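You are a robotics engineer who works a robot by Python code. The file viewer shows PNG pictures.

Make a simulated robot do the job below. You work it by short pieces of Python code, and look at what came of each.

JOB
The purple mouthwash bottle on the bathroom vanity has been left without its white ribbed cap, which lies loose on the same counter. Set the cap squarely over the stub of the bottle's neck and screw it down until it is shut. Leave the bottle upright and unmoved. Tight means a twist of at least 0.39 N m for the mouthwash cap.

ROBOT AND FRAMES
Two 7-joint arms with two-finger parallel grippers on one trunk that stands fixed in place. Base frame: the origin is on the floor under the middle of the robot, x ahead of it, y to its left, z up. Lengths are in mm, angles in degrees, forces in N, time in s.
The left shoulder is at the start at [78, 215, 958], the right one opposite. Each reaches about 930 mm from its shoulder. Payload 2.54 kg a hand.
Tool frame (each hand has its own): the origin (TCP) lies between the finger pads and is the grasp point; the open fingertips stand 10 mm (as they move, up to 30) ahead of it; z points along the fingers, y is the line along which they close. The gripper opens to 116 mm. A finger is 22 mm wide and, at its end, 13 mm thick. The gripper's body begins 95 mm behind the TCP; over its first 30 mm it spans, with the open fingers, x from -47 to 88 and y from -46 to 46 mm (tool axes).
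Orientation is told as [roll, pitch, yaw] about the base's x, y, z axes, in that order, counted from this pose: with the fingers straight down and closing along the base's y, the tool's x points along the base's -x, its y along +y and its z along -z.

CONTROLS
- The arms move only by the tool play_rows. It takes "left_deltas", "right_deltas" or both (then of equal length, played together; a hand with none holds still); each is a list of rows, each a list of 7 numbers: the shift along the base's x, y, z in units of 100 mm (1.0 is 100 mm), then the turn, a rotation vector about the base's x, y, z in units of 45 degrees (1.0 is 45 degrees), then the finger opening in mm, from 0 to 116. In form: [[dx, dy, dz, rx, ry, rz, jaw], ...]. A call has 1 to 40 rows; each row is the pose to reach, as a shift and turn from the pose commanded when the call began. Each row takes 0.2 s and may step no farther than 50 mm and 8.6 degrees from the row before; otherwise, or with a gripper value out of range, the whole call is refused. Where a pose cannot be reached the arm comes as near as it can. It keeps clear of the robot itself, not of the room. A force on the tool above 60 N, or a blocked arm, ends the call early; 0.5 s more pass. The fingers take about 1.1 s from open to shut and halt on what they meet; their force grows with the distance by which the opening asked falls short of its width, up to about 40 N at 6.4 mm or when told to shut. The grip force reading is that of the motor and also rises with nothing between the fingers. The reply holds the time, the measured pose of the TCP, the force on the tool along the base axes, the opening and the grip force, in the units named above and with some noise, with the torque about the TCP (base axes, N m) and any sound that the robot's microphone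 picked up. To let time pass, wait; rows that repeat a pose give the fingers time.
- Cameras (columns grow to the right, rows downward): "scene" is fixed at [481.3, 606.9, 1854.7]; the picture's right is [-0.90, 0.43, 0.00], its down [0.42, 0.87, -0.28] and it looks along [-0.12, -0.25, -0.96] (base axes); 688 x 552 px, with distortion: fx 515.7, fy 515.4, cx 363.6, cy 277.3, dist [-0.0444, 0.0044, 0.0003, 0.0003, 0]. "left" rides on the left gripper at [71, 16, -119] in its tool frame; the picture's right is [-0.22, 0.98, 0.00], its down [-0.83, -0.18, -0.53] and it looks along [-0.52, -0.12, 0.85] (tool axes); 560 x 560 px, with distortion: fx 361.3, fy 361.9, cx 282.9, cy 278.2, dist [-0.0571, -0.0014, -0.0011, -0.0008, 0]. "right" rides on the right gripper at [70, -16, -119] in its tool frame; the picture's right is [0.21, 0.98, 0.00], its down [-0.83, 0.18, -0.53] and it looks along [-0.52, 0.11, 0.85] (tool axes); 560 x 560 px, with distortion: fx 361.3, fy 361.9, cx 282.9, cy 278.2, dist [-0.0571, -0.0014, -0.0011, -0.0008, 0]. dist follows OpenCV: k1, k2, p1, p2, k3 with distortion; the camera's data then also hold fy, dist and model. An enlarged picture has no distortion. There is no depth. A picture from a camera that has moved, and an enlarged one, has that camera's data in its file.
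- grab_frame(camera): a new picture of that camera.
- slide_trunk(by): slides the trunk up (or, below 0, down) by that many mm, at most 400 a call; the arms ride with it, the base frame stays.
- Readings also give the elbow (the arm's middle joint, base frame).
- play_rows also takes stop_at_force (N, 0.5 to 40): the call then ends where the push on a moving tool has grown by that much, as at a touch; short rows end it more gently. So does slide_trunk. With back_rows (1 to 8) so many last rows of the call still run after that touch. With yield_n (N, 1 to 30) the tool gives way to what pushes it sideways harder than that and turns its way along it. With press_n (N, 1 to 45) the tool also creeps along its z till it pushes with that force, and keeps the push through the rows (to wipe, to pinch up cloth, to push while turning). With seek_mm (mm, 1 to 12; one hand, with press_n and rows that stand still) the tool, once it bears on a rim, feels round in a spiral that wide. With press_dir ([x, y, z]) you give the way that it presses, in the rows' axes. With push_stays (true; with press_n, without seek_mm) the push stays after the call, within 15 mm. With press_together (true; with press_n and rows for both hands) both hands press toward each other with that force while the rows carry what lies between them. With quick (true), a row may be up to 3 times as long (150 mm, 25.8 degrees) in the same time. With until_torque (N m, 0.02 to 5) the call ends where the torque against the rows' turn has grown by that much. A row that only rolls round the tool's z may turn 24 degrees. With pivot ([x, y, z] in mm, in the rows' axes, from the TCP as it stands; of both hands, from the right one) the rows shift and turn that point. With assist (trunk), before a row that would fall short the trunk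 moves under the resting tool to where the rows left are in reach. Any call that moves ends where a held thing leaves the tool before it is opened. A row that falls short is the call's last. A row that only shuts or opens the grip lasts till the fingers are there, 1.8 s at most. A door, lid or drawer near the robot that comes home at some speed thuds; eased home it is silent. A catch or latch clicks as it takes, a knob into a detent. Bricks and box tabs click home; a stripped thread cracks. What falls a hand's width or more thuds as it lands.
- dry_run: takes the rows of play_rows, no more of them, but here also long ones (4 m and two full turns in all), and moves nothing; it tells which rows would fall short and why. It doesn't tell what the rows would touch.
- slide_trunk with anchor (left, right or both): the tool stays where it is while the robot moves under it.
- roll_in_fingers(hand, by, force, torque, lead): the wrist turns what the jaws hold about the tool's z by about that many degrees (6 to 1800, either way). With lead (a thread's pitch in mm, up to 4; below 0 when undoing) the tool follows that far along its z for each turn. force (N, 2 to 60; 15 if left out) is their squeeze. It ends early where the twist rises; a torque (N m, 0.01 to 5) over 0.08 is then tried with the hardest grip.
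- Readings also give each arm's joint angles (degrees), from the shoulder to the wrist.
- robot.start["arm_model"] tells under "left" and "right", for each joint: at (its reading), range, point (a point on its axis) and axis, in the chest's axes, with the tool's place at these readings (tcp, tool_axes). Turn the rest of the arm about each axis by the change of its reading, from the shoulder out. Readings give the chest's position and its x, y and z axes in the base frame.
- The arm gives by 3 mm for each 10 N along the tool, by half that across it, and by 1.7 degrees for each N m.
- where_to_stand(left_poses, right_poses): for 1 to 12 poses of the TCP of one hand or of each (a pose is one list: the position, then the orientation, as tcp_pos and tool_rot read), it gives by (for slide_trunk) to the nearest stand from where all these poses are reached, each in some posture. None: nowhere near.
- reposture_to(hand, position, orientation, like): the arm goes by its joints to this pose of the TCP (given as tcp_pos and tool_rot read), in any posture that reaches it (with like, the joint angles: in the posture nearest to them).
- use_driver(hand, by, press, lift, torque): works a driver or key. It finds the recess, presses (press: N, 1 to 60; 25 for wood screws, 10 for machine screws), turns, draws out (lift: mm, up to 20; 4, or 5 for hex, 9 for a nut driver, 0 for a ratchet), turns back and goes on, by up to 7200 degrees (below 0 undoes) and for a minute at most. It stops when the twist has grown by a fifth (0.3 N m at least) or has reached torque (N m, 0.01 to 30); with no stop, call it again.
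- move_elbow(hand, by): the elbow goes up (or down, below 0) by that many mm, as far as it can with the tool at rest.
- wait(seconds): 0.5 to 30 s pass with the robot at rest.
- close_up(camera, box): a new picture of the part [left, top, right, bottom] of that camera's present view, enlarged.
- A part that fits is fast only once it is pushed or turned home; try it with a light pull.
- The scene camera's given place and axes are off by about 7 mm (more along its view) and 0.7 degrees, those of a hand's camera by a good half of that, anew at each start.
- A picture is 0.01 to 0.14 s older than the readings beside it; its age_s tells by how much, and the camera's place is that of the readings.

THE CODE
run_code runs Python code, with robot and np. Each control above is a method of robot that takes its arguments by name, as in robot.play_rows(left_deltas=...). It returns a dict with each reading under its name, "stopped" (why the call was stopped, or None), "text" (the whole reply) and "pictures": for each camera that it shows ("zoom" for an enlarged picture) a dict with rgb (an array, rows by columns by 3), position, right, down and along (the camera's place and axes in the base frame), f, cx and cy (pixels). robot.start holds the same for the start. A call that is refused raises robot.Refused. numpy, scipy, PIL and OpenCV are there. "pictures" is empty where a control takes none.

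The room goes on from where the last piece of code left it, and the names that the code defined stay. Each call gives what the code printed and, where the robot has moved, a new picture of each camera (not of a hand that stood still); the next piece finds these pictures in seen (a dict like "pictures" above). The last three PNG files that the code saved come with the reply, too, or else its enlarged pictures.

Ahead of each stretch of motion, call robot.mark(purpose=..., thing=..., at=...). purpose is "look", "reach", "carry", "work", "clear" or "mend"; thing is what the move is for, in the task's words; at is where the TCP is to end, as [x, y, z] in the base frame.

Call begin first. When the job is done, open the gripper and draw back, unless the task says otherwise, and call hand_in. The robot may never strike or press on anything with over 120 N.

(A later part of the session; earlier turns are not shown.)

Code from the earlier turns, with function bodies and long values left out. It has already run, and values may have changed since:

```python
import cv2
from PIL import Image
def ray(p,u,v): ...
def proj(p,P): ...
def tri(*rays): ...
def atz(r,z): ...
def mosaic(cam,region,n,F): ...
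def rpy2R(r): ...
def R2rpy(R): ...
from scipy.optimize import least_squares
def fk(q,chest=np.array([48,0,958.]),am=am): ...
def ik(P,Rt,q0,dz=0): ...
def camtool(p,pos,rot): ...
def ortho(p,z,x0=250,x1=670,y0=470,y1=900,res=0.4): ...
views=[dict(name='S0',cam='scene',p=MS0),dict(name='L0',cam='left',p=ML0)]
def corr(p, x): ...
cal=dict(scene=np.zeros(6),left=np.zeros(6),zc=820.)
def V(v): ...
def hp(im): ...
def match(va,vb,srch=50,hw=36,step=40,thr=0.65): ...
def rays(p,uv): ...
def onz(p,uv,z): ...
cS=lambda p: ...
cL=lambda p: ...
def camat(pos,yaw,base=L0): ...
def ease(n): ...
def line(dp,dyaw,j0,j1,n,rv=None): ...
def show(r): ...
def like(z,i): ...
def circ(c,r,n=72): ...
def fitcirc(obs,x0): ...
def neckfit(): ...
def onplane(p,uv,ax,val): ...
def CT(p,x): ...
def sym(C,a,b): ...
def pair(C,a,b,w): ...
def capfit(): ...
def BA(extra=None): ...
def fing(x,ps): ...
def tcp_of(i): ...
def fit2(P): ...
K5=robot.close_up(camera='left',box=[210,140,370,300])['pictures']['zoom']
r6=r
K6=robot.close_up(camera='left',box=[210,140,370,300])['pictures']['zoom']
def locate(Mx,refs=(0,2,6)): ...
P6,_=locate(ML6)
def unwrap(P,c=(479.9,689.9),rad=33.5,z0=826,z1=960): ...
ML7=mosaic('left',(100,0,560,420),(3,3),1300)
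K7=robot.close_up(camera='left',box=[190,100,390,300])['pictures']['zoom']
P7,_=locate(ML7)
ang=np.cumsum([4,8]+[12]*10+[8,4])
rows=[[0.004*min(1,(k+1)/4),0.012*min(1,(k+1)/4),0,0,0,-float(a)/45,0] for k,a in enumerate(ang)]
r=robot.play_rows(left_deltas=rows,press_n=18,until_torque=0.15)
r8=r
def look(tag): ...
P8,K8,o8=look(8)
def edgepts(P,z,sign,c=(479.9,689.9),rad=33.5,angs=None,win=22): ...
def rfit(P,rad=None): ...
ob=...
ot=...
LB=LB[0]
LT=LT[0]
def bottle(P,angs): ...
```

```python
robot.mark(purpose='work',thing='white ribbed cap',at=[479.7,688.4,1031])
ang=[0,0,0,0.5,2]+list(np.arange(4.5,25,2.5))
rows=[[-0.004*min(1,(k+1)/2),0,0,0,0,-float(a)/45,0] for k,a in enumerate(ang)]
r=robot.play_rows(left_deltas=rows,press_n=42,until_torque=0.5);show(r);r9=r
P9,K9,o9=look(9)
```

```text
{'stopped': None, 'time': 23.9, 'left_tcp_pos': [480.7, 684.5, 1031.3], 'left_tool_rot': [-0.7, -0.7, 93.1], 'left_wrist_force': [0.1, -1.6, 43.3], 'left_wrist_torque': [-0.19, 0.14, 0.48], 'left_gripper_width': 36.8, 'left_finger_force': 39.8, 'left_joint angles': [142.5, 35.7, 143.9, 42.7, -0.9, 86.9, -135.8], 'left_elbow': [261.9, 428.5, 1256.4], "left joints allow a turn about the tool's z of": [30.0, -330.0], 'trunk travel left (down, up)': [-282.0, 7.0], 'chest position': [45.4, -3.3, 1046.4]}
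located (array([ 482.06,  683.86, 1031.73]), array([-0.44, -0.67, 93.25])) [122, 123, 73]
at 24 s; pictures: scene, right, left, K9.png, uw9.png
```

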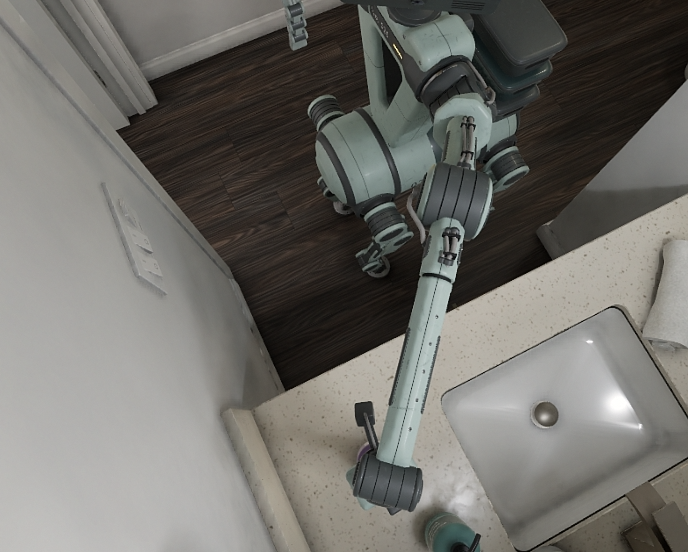

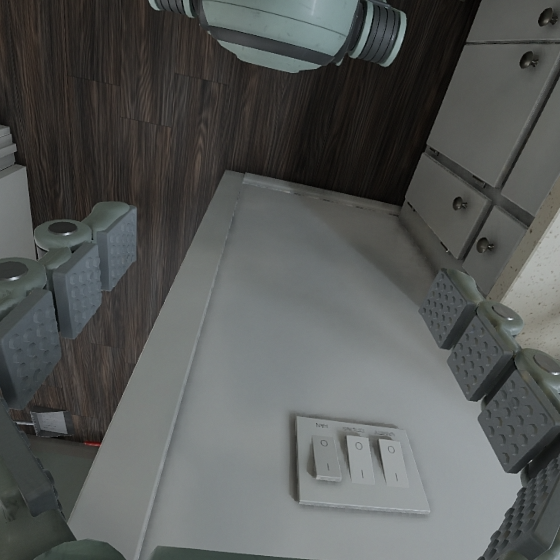

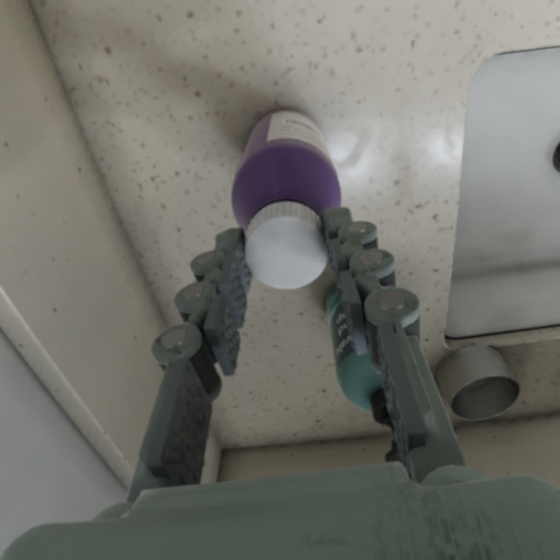

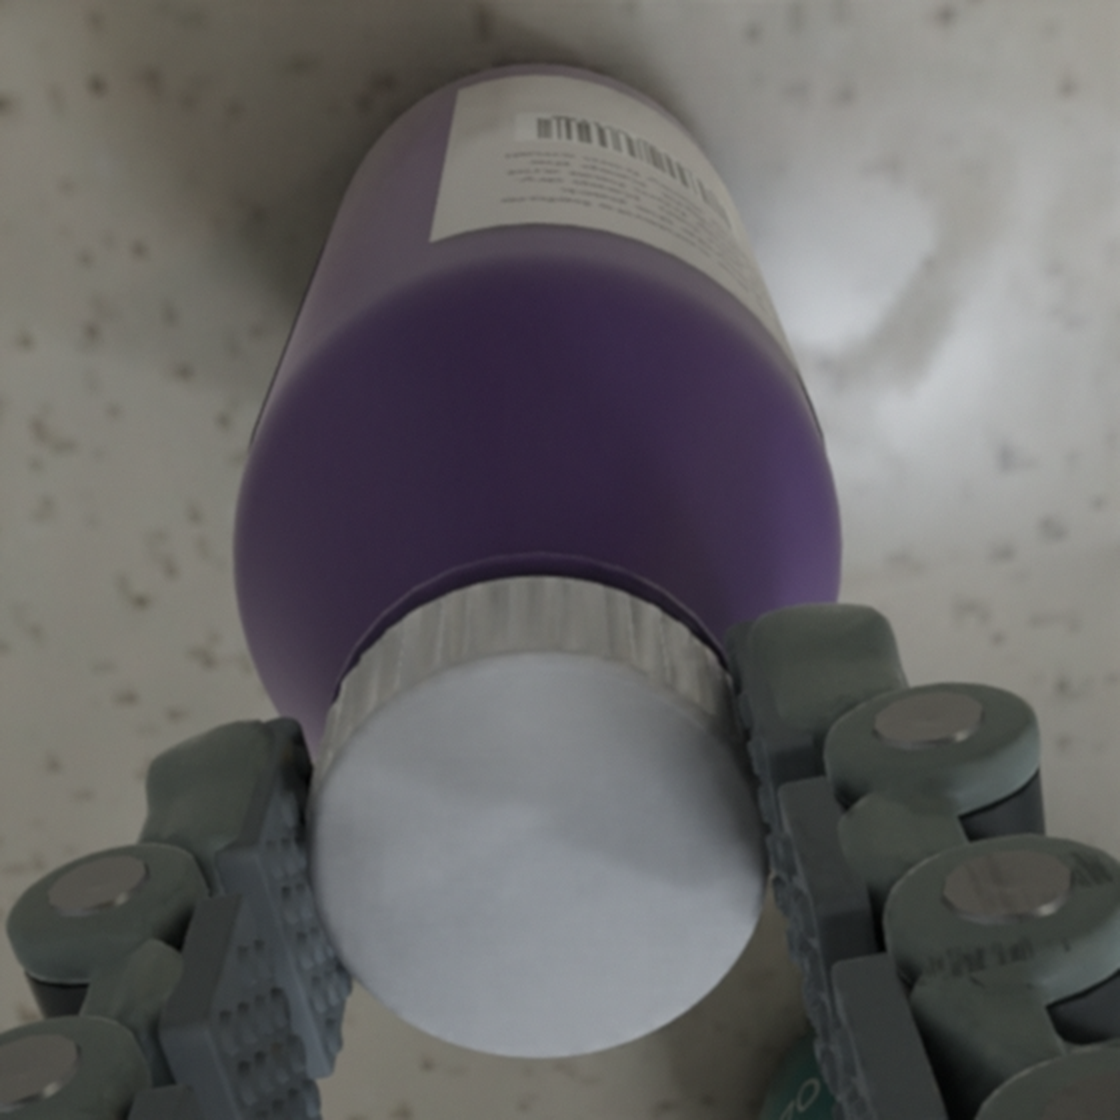

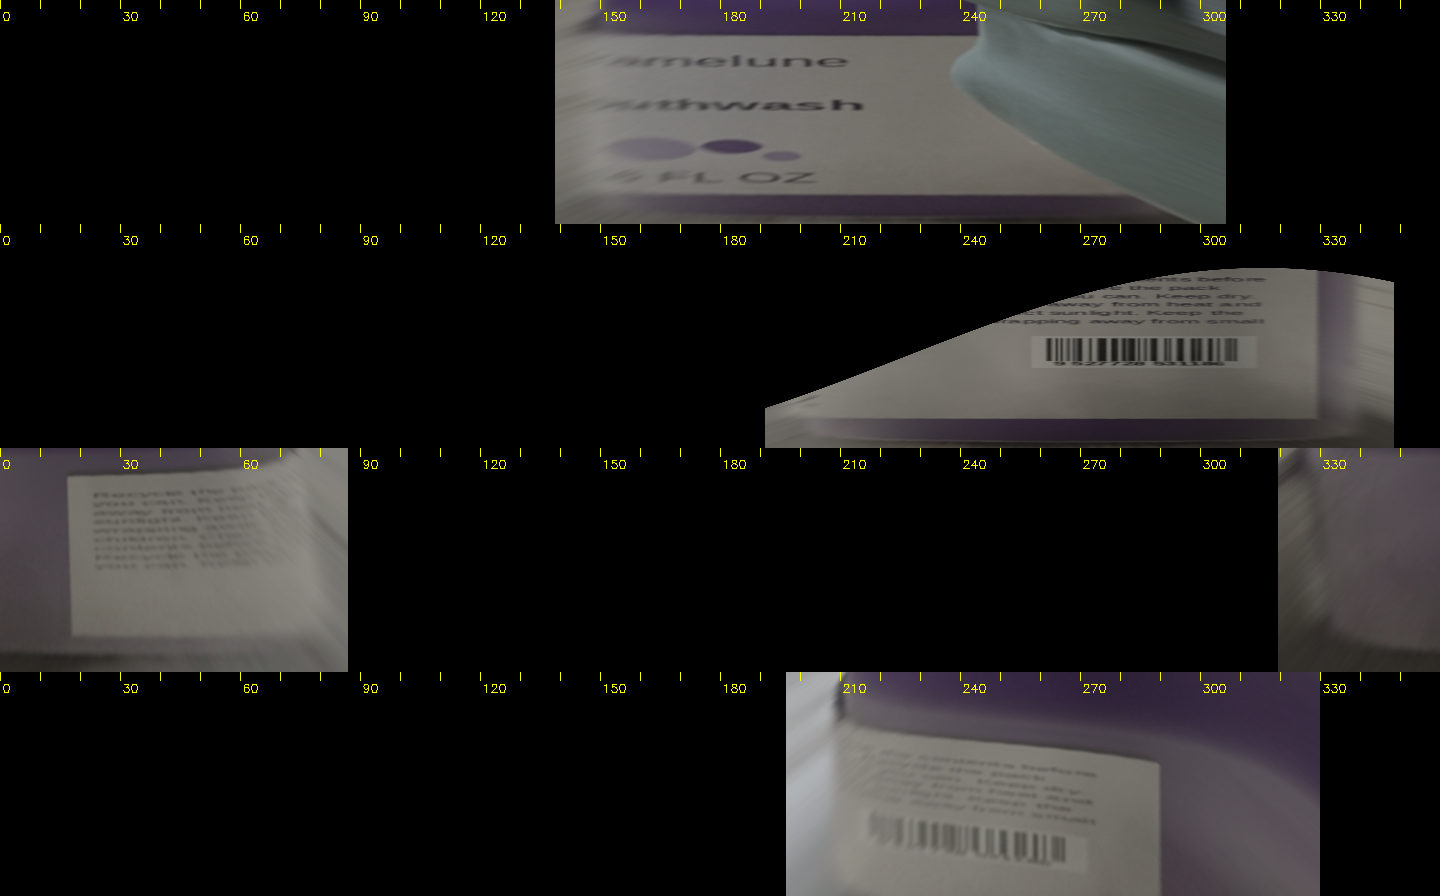

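```python
def bottle2(P,c,angs,edge):
    b=rfit(onz(P,edgepts(P,LB[2],1,c=c,angs=angs),LB[2]),LB[3]);t=rfit(onz(P,edgepts(P,LT[2],-1,c=c,angs=angs),LT[2]),LT[3])
    eb=onz(P,np.array(edge[0])/2-.25,LB[2])[0,:2]-b[0];et=onz(P,np.array(edge[1])/2-.25,LT[2])[0,:2]-t[0]
    print('label foot',b,'label top',t,'edge angle',np.degrees(np.arctan2(eb[1],eb[0]))%360,np.degrees(np.arctan2(et[1],et[0]))%360)
bottle2(K8,(479.6,688.2),range(244,296,3),[(458,99),(445,242)])
bottle2(K9,(481.5,684),range(222,274,3),[(458,90),(430,241)])
print('collar',rfit(onz(K9,np.array([(340,675),(400,603),(470,564),(540,553),(620,568),(690,617),(724,662)])/2-.25,995.6),18.88))
def ribs(K):
    C=CT(K,cal['left']);a=np.radians(np.arange(-45,70,0.1));zs=np.arange(18,31,0.1);A,Zs=np.meshgrid(a,zs)
    uv=proj(C,np.c_[-0.4+18.8*np.cos(A).ravel(),18.8*np.sin(A).ravel(),Zs.ravel()]).astype(np.float32)
    im=cv2.remap(K['rgb'][...,1].astype(np.float32),uv[:,0].reshape(A.shape),uv[:,1].reshape(A.shape),cv2.INTER_CUBIC)
    return np.clip(128+(im/cv2.GaussianBlur(im,(0,0),40)-1)*900,0,255).astype(np.uint8)
Image.fromarray(np.vstack([ribs(K) for K in (K5,K6,K7,K8,K9)])).save('ribs.png')
```

```text
label foot (array([479.65, 688.13]), np.float64(0.024)) label top (array([479.65, 688.36]), np.float64(0.021)) edge angle 298.77196214101724 298.9637324214334
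label foot (array([482.27, 684.12]), np.float64(0.05)) label top (array([482.2 , 684.19]), np.float64(0.016)) edge angle 280.70682384265496 280.4435001977848
collar (array([482.34, 684.24]), np.float64(0.151))
at 24 s; pictures: ribs.png
```

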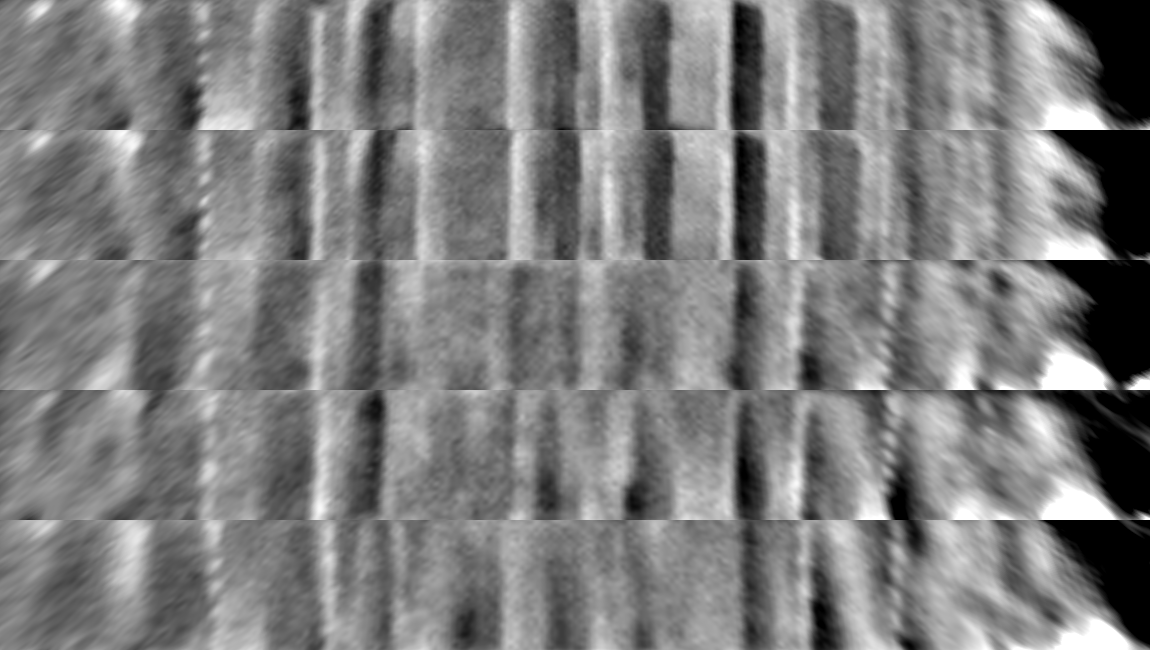

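```python
r=robot.wait(seconds=0.5);show(r);print(r['chest axes'],r9['chest axes'],r6['chest axes'])
```

```text
{'stopped': None, 'time': 24.4, 'left_tcp_pos': [480.7, 684.5, 1031.3], 'left_tool_rot': [-0.7, -0.7, 93.0], 'left_wrist_force': [-0.2, -1.6, 42.9], 'left_mean force': [0.26, -2.27, 43.09], 'left_wrist_torque': [-0.17, 0.06, 0.39], 'left_gripper_width': 36.8, 'left_finger_force': 40.0, 'left_joint angles': [142.6, 35.7, 143.9, 42.7, -0.9, 86.9, -135.9], 'left_elbow': [260.7, 430.7, 1253.3], 'trunk travel left (down, up)': [-282.0, 7.0], 'chest position': [45.5, -3.3, 1046.3]}
[[1.0, 0.0, 0.0034], [0.0, 1.0, 0.0051], [-0.0034, -0.0051, 1.0]] [[1.0, 0.0, 0.0034], [0.0, 1.0, 0.0051], [-0.0034, -0.0051, 1.0]] [[1.0, 0.0, 0.0003], [0.0, 1.0, 0.0004], [-0.0003, -0.0004, 1.0]]
at 24 s; pictures: scene
```

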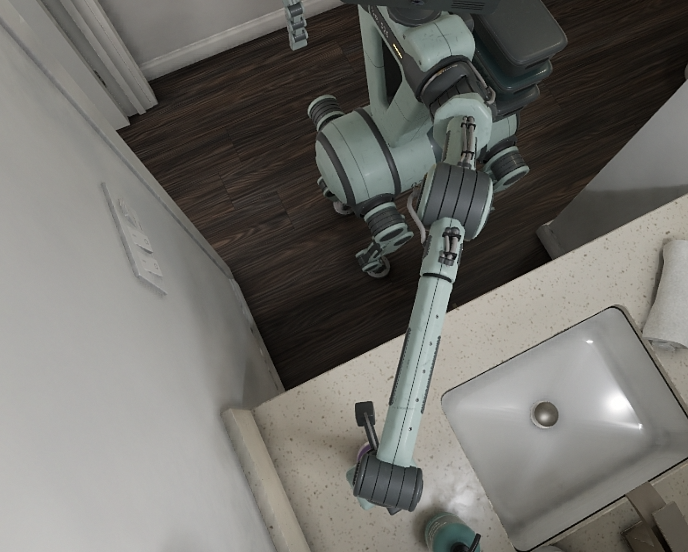

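```python
robot.mark(purpose='work',thing='white ribbed cap',at=[481,684.5,1031])
rows=[[0.001*z,0.002*z,-z/100,0,0,-a/45,0] for z,a in ((1.5,0),(3,0.5),(3,2.5),(3,5),(3,7.5),(3,9))]
r=robot.play_rows(left_deltas=rows,until_torque=0.3);show(r);r10=r
P10,K10,o10=look(10)
```

```text
{'stopped': None, 'time': 26.0, 'left_tcp_pos': [481.0, 683.7, 1030.2], 'left_tool_rot': [-0.5, -1.0, 84.0], 'left_wrist_force': [-1.2, -0.1, 47.3], 'left_wrist_torque': [-0.17, 0.08, 0.44], 'left_gripper_width': 36.8, 'left_finger_force': 39.7, 'left_joint angles': [139.3, 32.6, 135.1, 42.8, 9.8, 87.0, -149.1], 'left_elbow': [275.7, 416.0, 1253.3], "left joints allow a turn about the tool's z of": [20.0, -340.0], 'trunk travel left (down, up)': [-282.0, 7.0], 'chest position': [45.0, -3.6, 1046.3]}
located (array([ 481.48,  684.56, 1031.55]), array([-0.4 , -0.94, 84.1 ])) [118, 119, 85]
at 26 s; pictures: scene, left, K10.png, uw10.png
```

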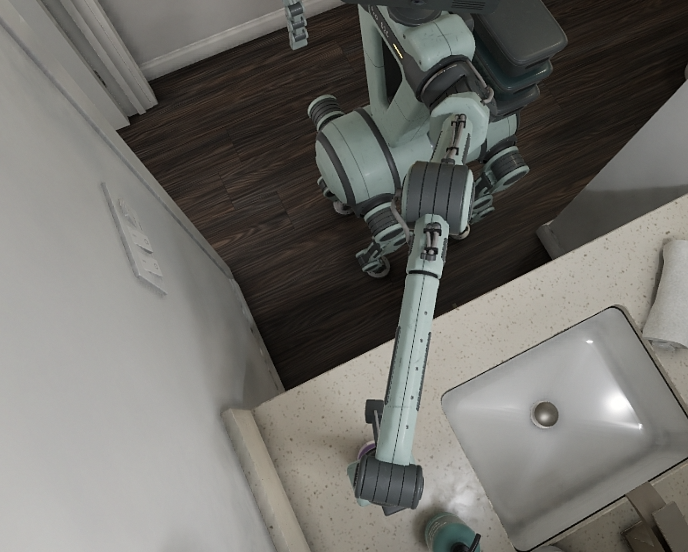

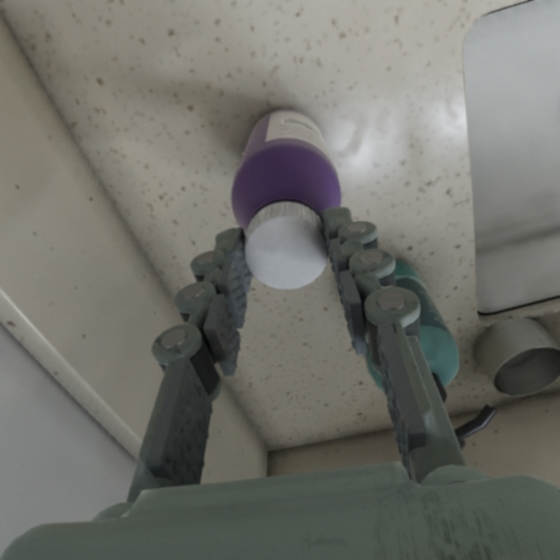

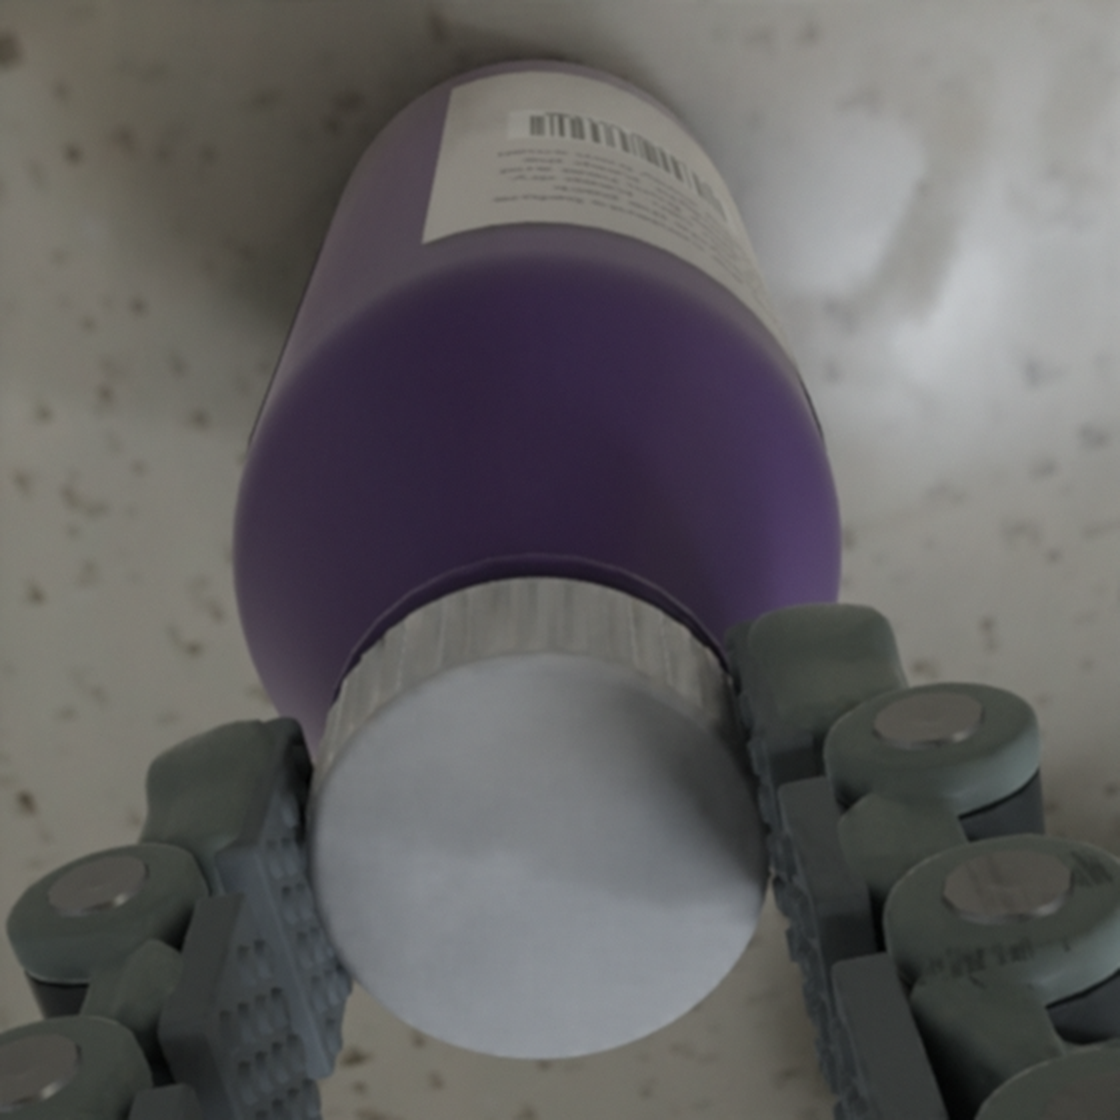

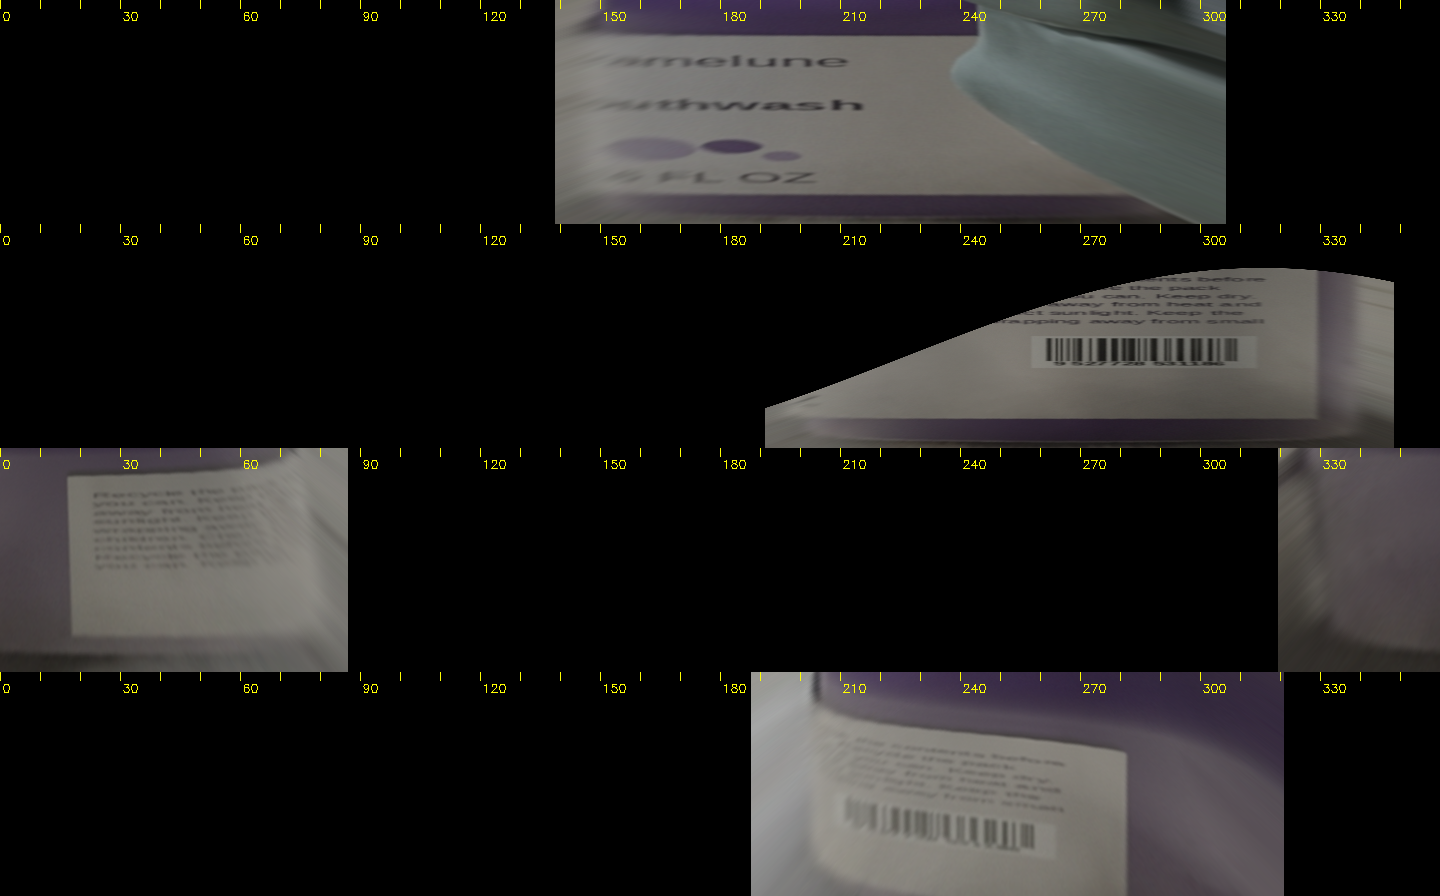

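```python
bottle2(K10,(481.5,684.5),range(214,266,3),[(451,87),(422,243)])
print('collar',rfit(onz(K10,np.array([(340,675),(400,604),(470,565),(540,554),(620,569),(690,618),(724,663)])/2-.25,995.6),18.88))
Image.fromarray(np.vstack([ribs(K) for K in (K6,K8,K9,K10)])).save('ribs.png')
zz=robot.close_up(camera='left',box=[215,185,305,275])['pictures']['zoom']
zy=robot.close_up(camera='left',box=[275,175,365,265])['pictures']['zoom']
Image.fromarray(np.clip(np.hstack([zz['rgb'],zy['rgb']])*1.5,0,255).astype(np.uint8)).save('zz.png')
```

```text
label foot (array([481.73, 685.14]), np.float64(0.036)) label top (array([481.67, 685.11]), np.float64(0.014)) edge angle 272.85102208986086 272.68654356995427
collar (array([481.84, 685.06]), np.float64(0.152))
at 26 s; pictures: ribs.png, zz.png
```

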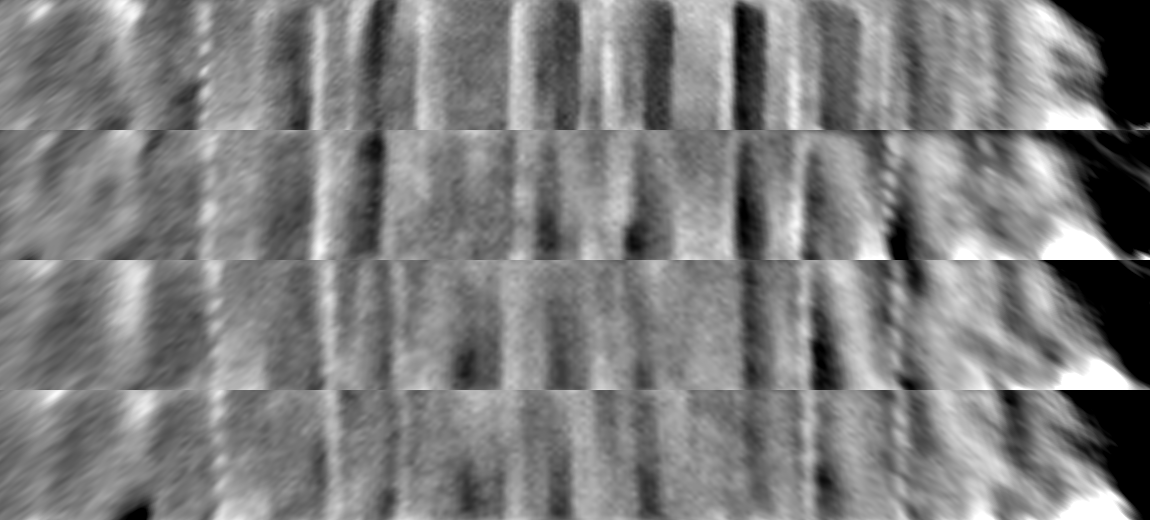

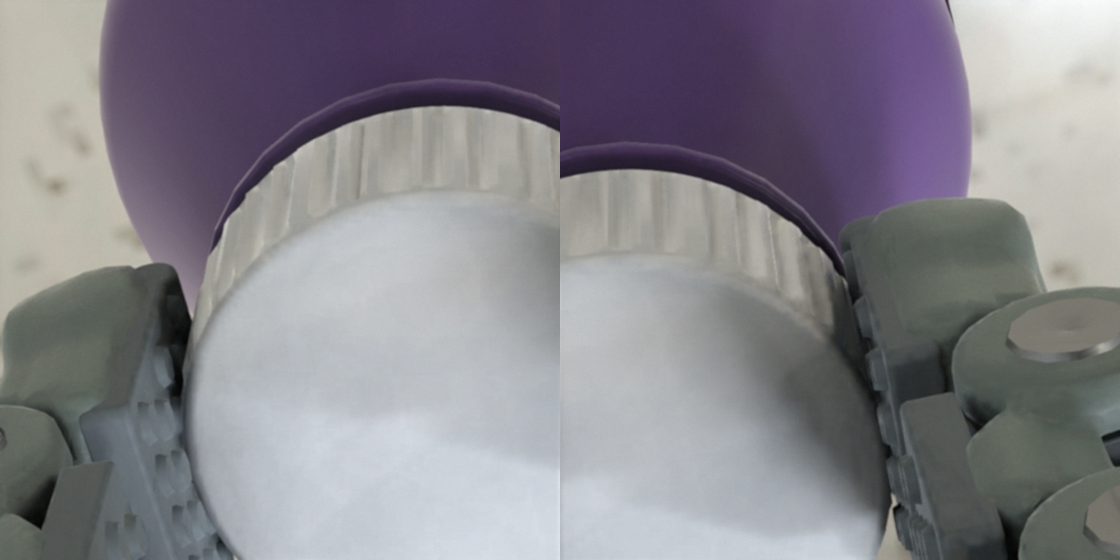

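```python
robot.mark(purpose='work',thing='white ribbed cap',at=[480,689,1034])
r=robot.play_rows(left_deltas=line([0,0,23],0.6,0,0,5));show(r);r11=r
P11,K11,o11=look(11)
```

```text
{'stopped': None, 'time': 27.3, 'left_tcp_pos': [481.6, 688.0, 1030.9], 'left_tool_rot': [-0.3, 0.0, 83.7], 'left_wrist_force': [0.8, -2.0, 11.8], 'left_wrist_torque': [-0.1, -0.27, -0.03], 'left_gripper_width': 36.8, 'left_finger_force': 40.1, 'left_joint angles': [138.3, 32.2, 132.0, 41.4, 13.5, 89.0, -151.0], 'left_elbow': [280.3, 411.4, 1251.8], "left joints allow a turn about the tool's z of": [20.0, -340.0], 'trunk travel left (down, up)': [-282.0, 7.0], 'chest position': [47.5, -0.2, 1045.1]}
located (array([ 481.24,  687.45, 1031.88]), array([-0.2 ,  0.04, 83.74])) [119, 119, 86]
at 27 s; pictures: scene, right, K11.png, uw11.png
```

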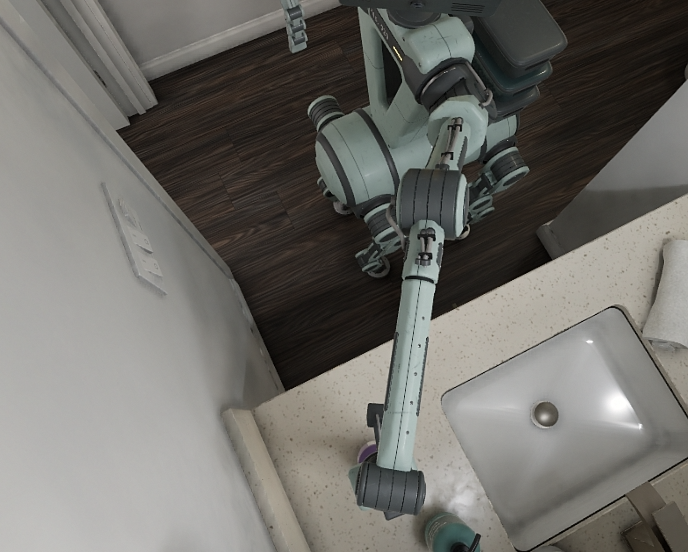

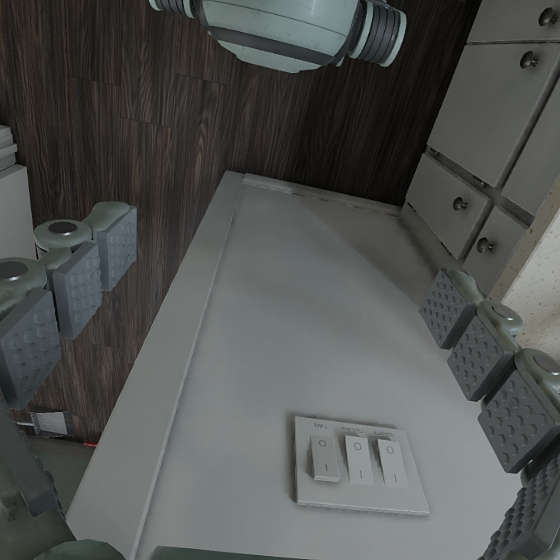

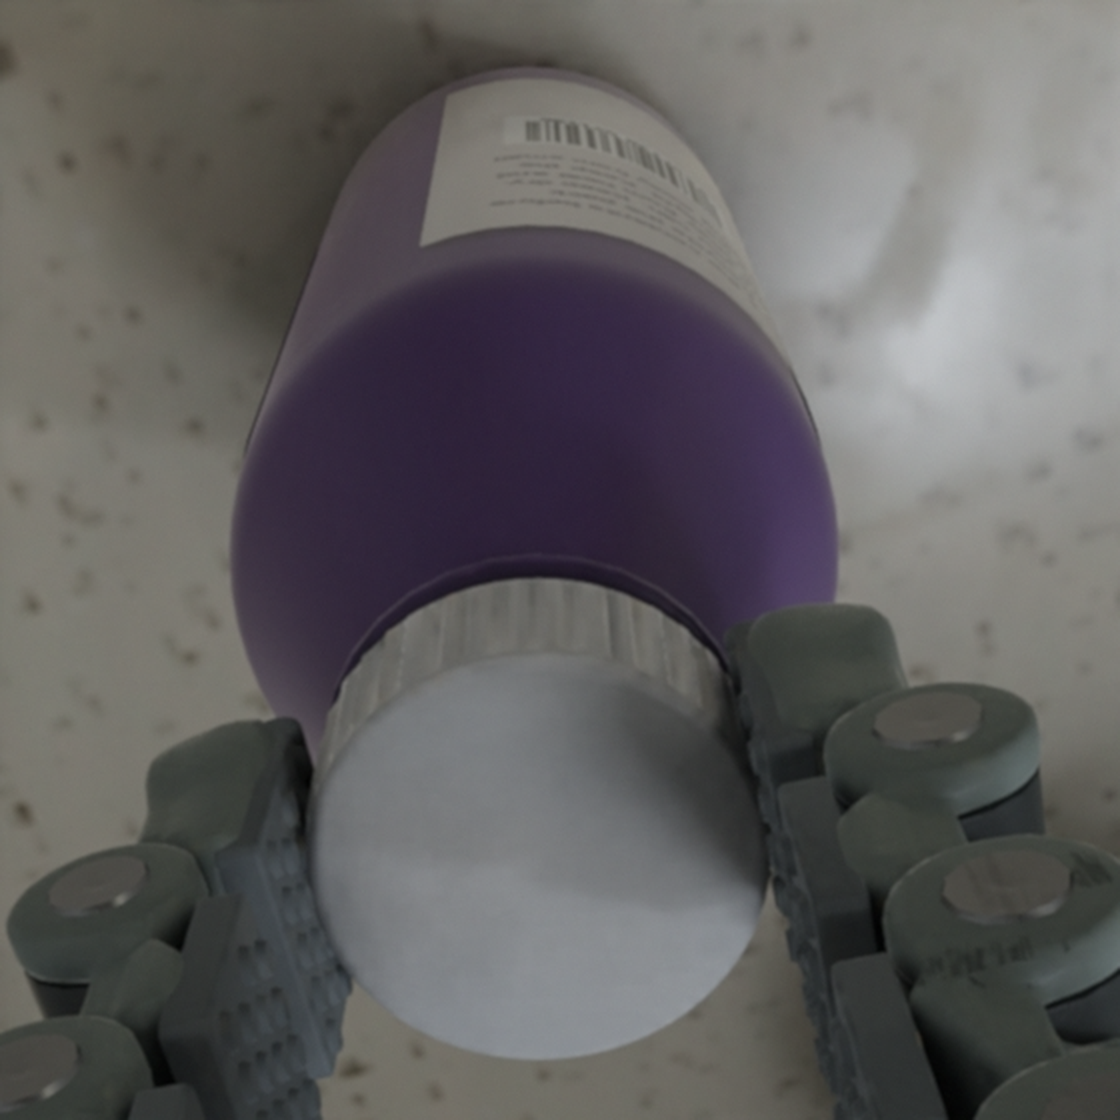

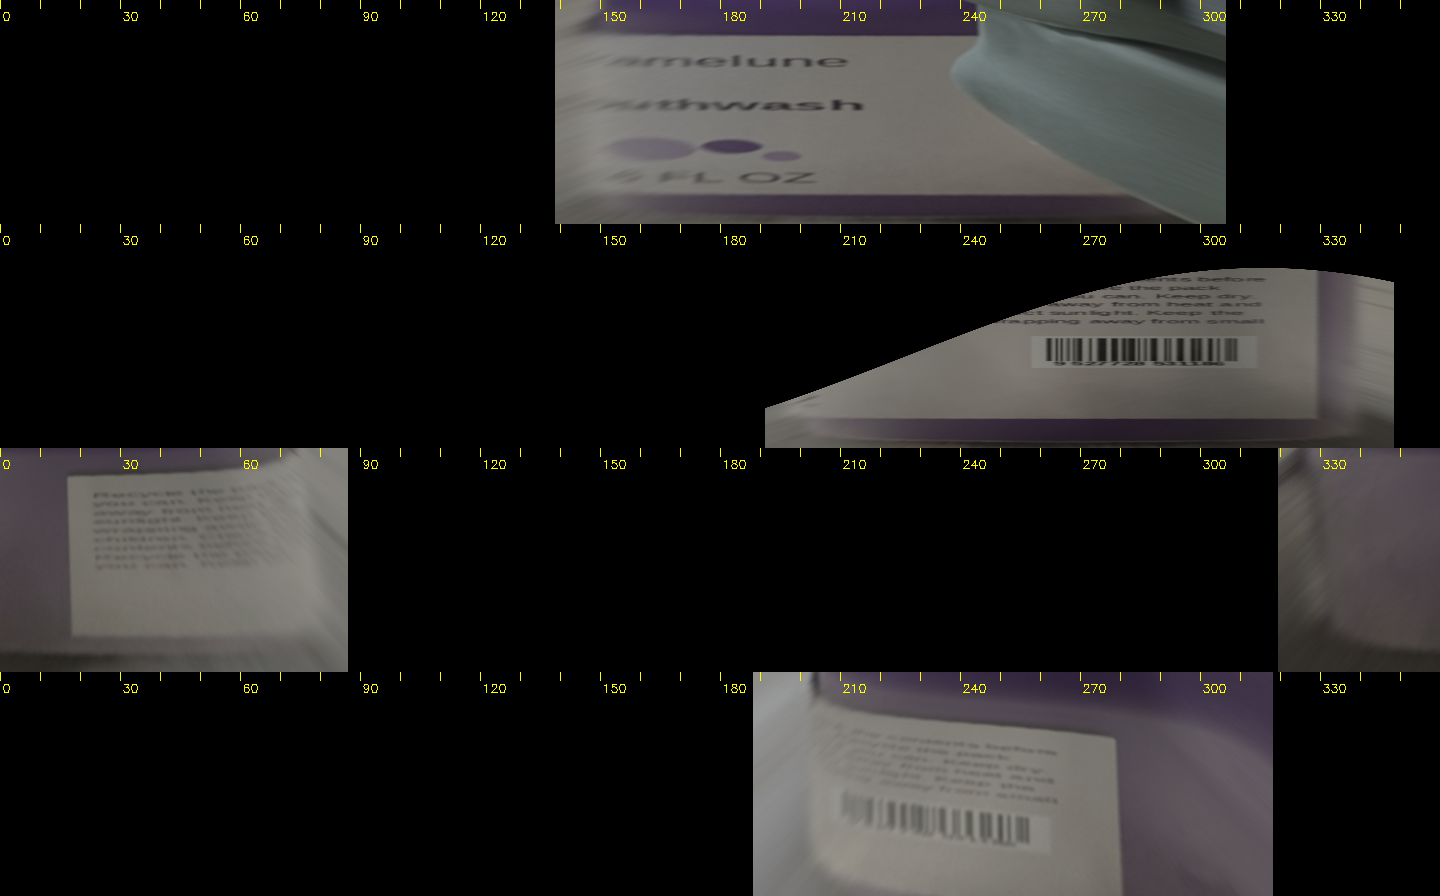

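```python
robot.mark(purpose='mend',thing='purple mouthwash bottle',at=[480,689.8,1034])
rows=[[0,0,0.05,0,0,0,0],[0,0,0.11,0,0,0,0],[0,0,0.135,0,0,0.5/45,0]]
for a in ease(6): rows.append([-0.018*a,0.008*a,0.135,0,0,float(0.5+56*a)/45,0])
r=robot.play_rows(left_deltas=[[float(x) for x in w] for w in rows]);show(r);r12=r
P12,K12,o12=look(12)
```

```text
{'stopped': None, 'time': 29.5, 'left_tcp_pos': [479.1, 690.4, 1037.4], 'left_tool_rot': [0.7, 0.1, 140.7], 'left_wrist_force': [0.7, 1.0, -3.4], 'left_wrist_torque': [0.03, 0.02, -0.02], 'left_gripper_width': 36.8, 'left_finger_force': 40.0, 'left_joint angles': [132.8, 30.2, 119.9, 38.7, 27.8, 93.3, -98.7], 'left_elbow': [299.0, 405.2, 1239.2], "left joints allow a turn about the tool's z of": [80.0, -280.0], 'trunk travel left (down, up)': [-282.0, 7.0], 'chest position': [47.3, -0.4, 1045.4]}
located (array([ 478.86,  690.82, 1036.99]), array([  0.84,   0.14, 140.83])) [171, 122, 59]
at 29 s; pictures: scene, left, K12.png, uw12.png
```

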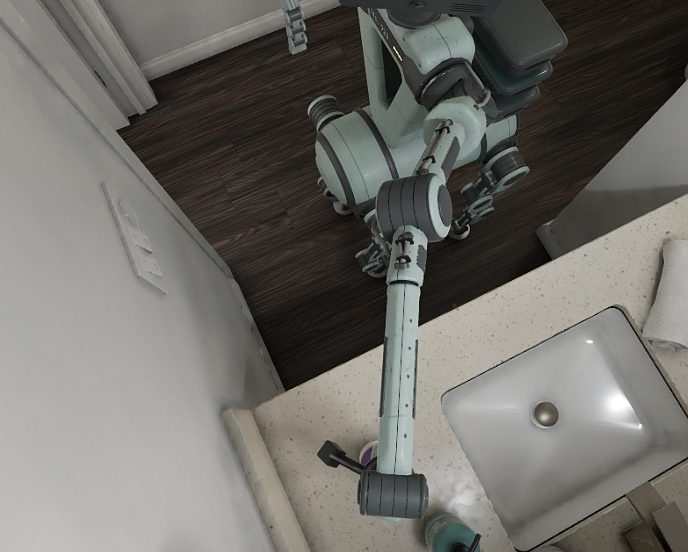

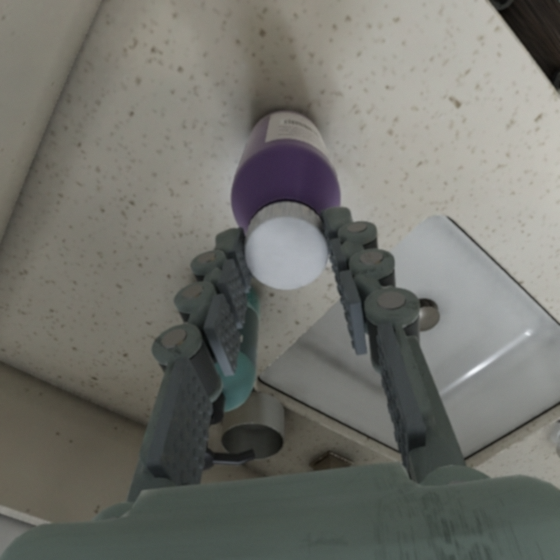

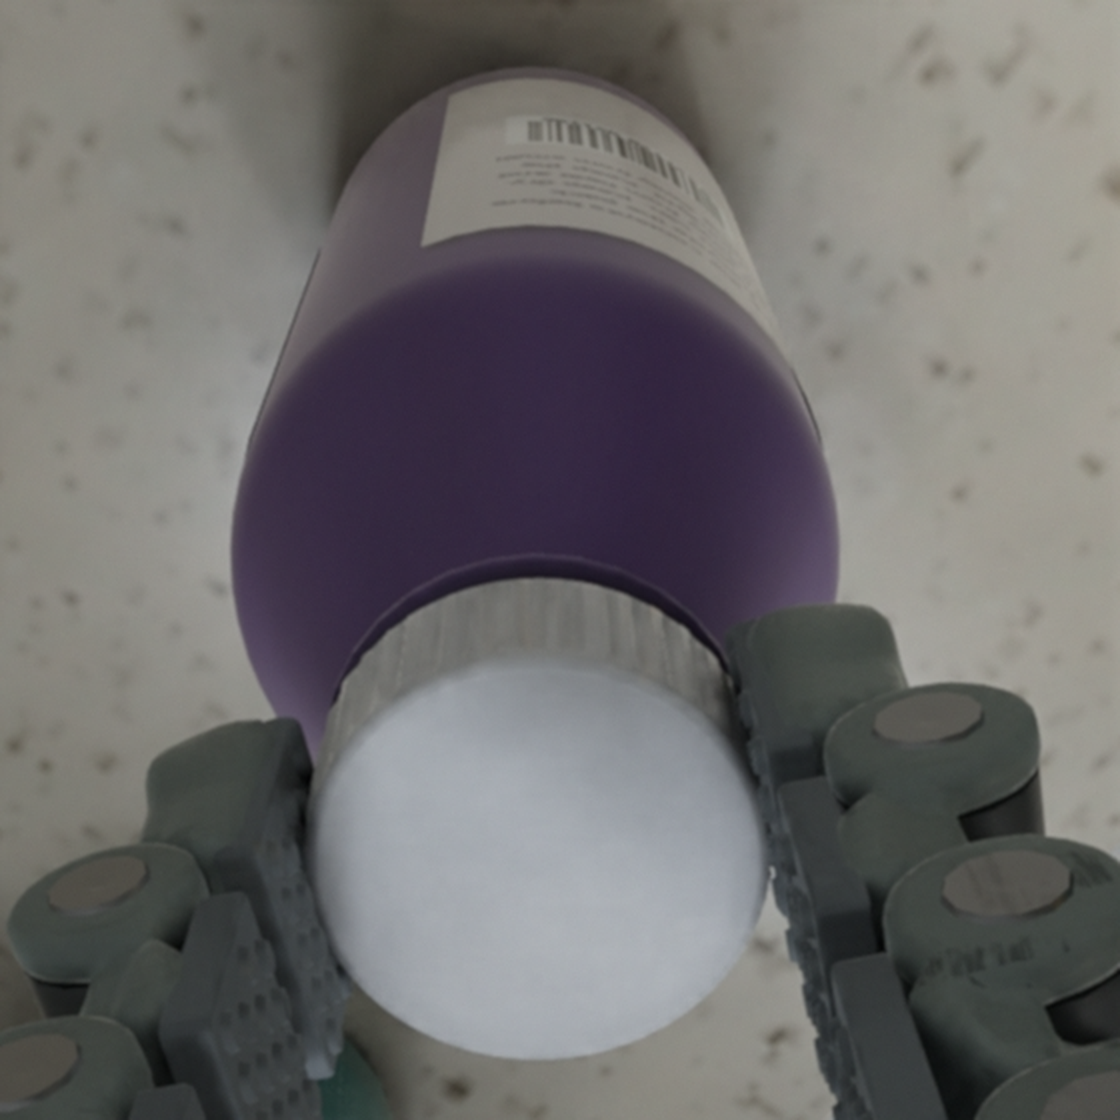

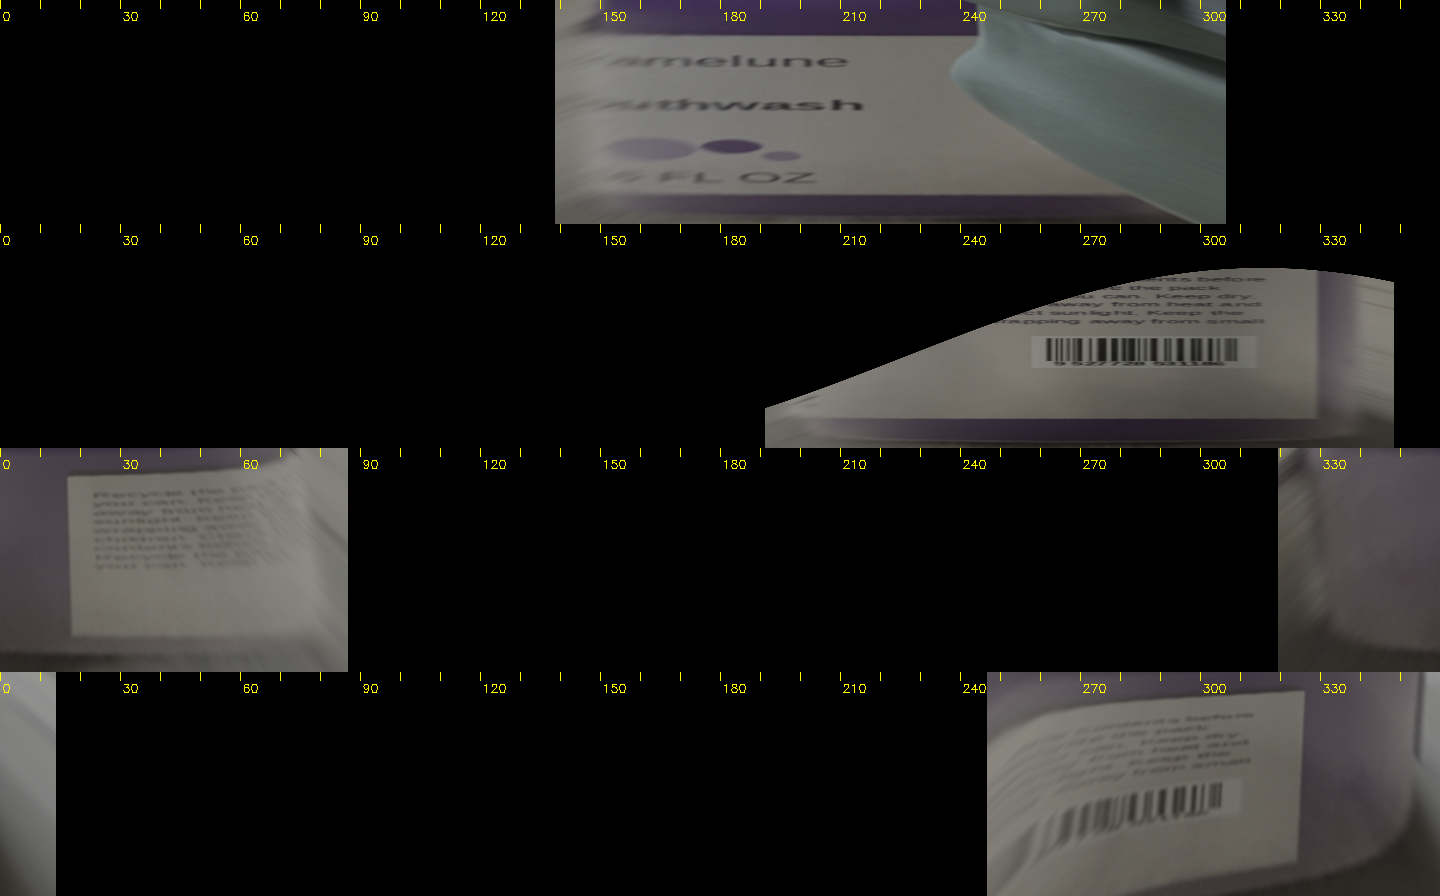

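```python
lift=o12[0][2]-1031.75
Kd=dict(K12);Kd['position']=K12['position']-[0,0,lift]
angs=range(272,322,3);c=(477,688.5)
b=rfit(onz(Kd,edgepts(Kd,LB[2],1,c=c,angs=angs),LB[2]),LB[3]);t=rfit(onz(Kd,edgepts(Kd,LT[2],-1,c=c,angs=angs),LT[2]),LT[3])
bottle2(Kd,c,angs,[(448,94),(422,246)])
ax=np.r_[t[0]-b[0],LT[2]-LB[2]];ax/=np.linalg.norm(ax)
rv=np.degrees(np.cross(ax,[0,0,1]));top=t[0]+ax[:2]/ax[2]*(1031.75-LT[2])
dxy=np.array([479.9,689.8])-top;print(rv,top,dxy)
assert np.linalg.norm(rv)<2 and np.linalg.norm(dxy)<3
robot.mark(purpose='mend',thing='purple mouthwash bottle',at=[479.9,689.8,1031.7])
rows=[[float(x) for x in np.r_[dxy*a/100,-z/100,rv*a/45,0]] for a,z in ((.5,1.2),(1,3),(1,5),(1,6.5),(1,7.5))]
r=robot.play_rows(left_deltas=rows);show(r)
P13,K13,o13=look(13)
bottle(K13,range(275,324,3))
```

```text
label foot (array([478.46, 687.03]), np.float64(0.045)) label top (array([478.38, 689.14]), np.float64(0.018)) edge angle 329.5668393284797 329.1723233628767
[ 1.27  0.05 -0.  ] [478.3 691.2] [ 1.6 -1.4]
{'stopped': None, 'time': 30.5, 'left_tcp_pos': [481.2, 689.0, 1031.6], 'left_tool_rot': [-0.1, -0.6, 140.6], 'left_wrist_force': [0.3, 0.9, -1.0], 'left_wrist_torque': [-0.02, 0.02, 0.02], 'left_gripper_width': 36.8, 'left_finger_force': 39.6, 'left_joint angles': [133.0, 28.6, 119.7, 41.7, 27.8, 90.8, -99.2], 'left_elbow': [304.1, 399.6, 1243.4], "left joints allow a turn about the tool's z of": [80.0, -280.0], 'trunk travel left (down, up)': [-282.0, 7.0], 'chest position': [47.2, -0.4, 1045.5]}
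located (array([ 480.25,  688.76, 1031.72]), array([  0.04,  -0.56, 140.77])) [167, 120, 61]
label foot (array([479.67, 688.33]), np.float64(0.031)) label top (array([479.79, 688.72]), np.float64(0.019))
at 31 s; pictures: scene, left, K13.png, uw13.png
```

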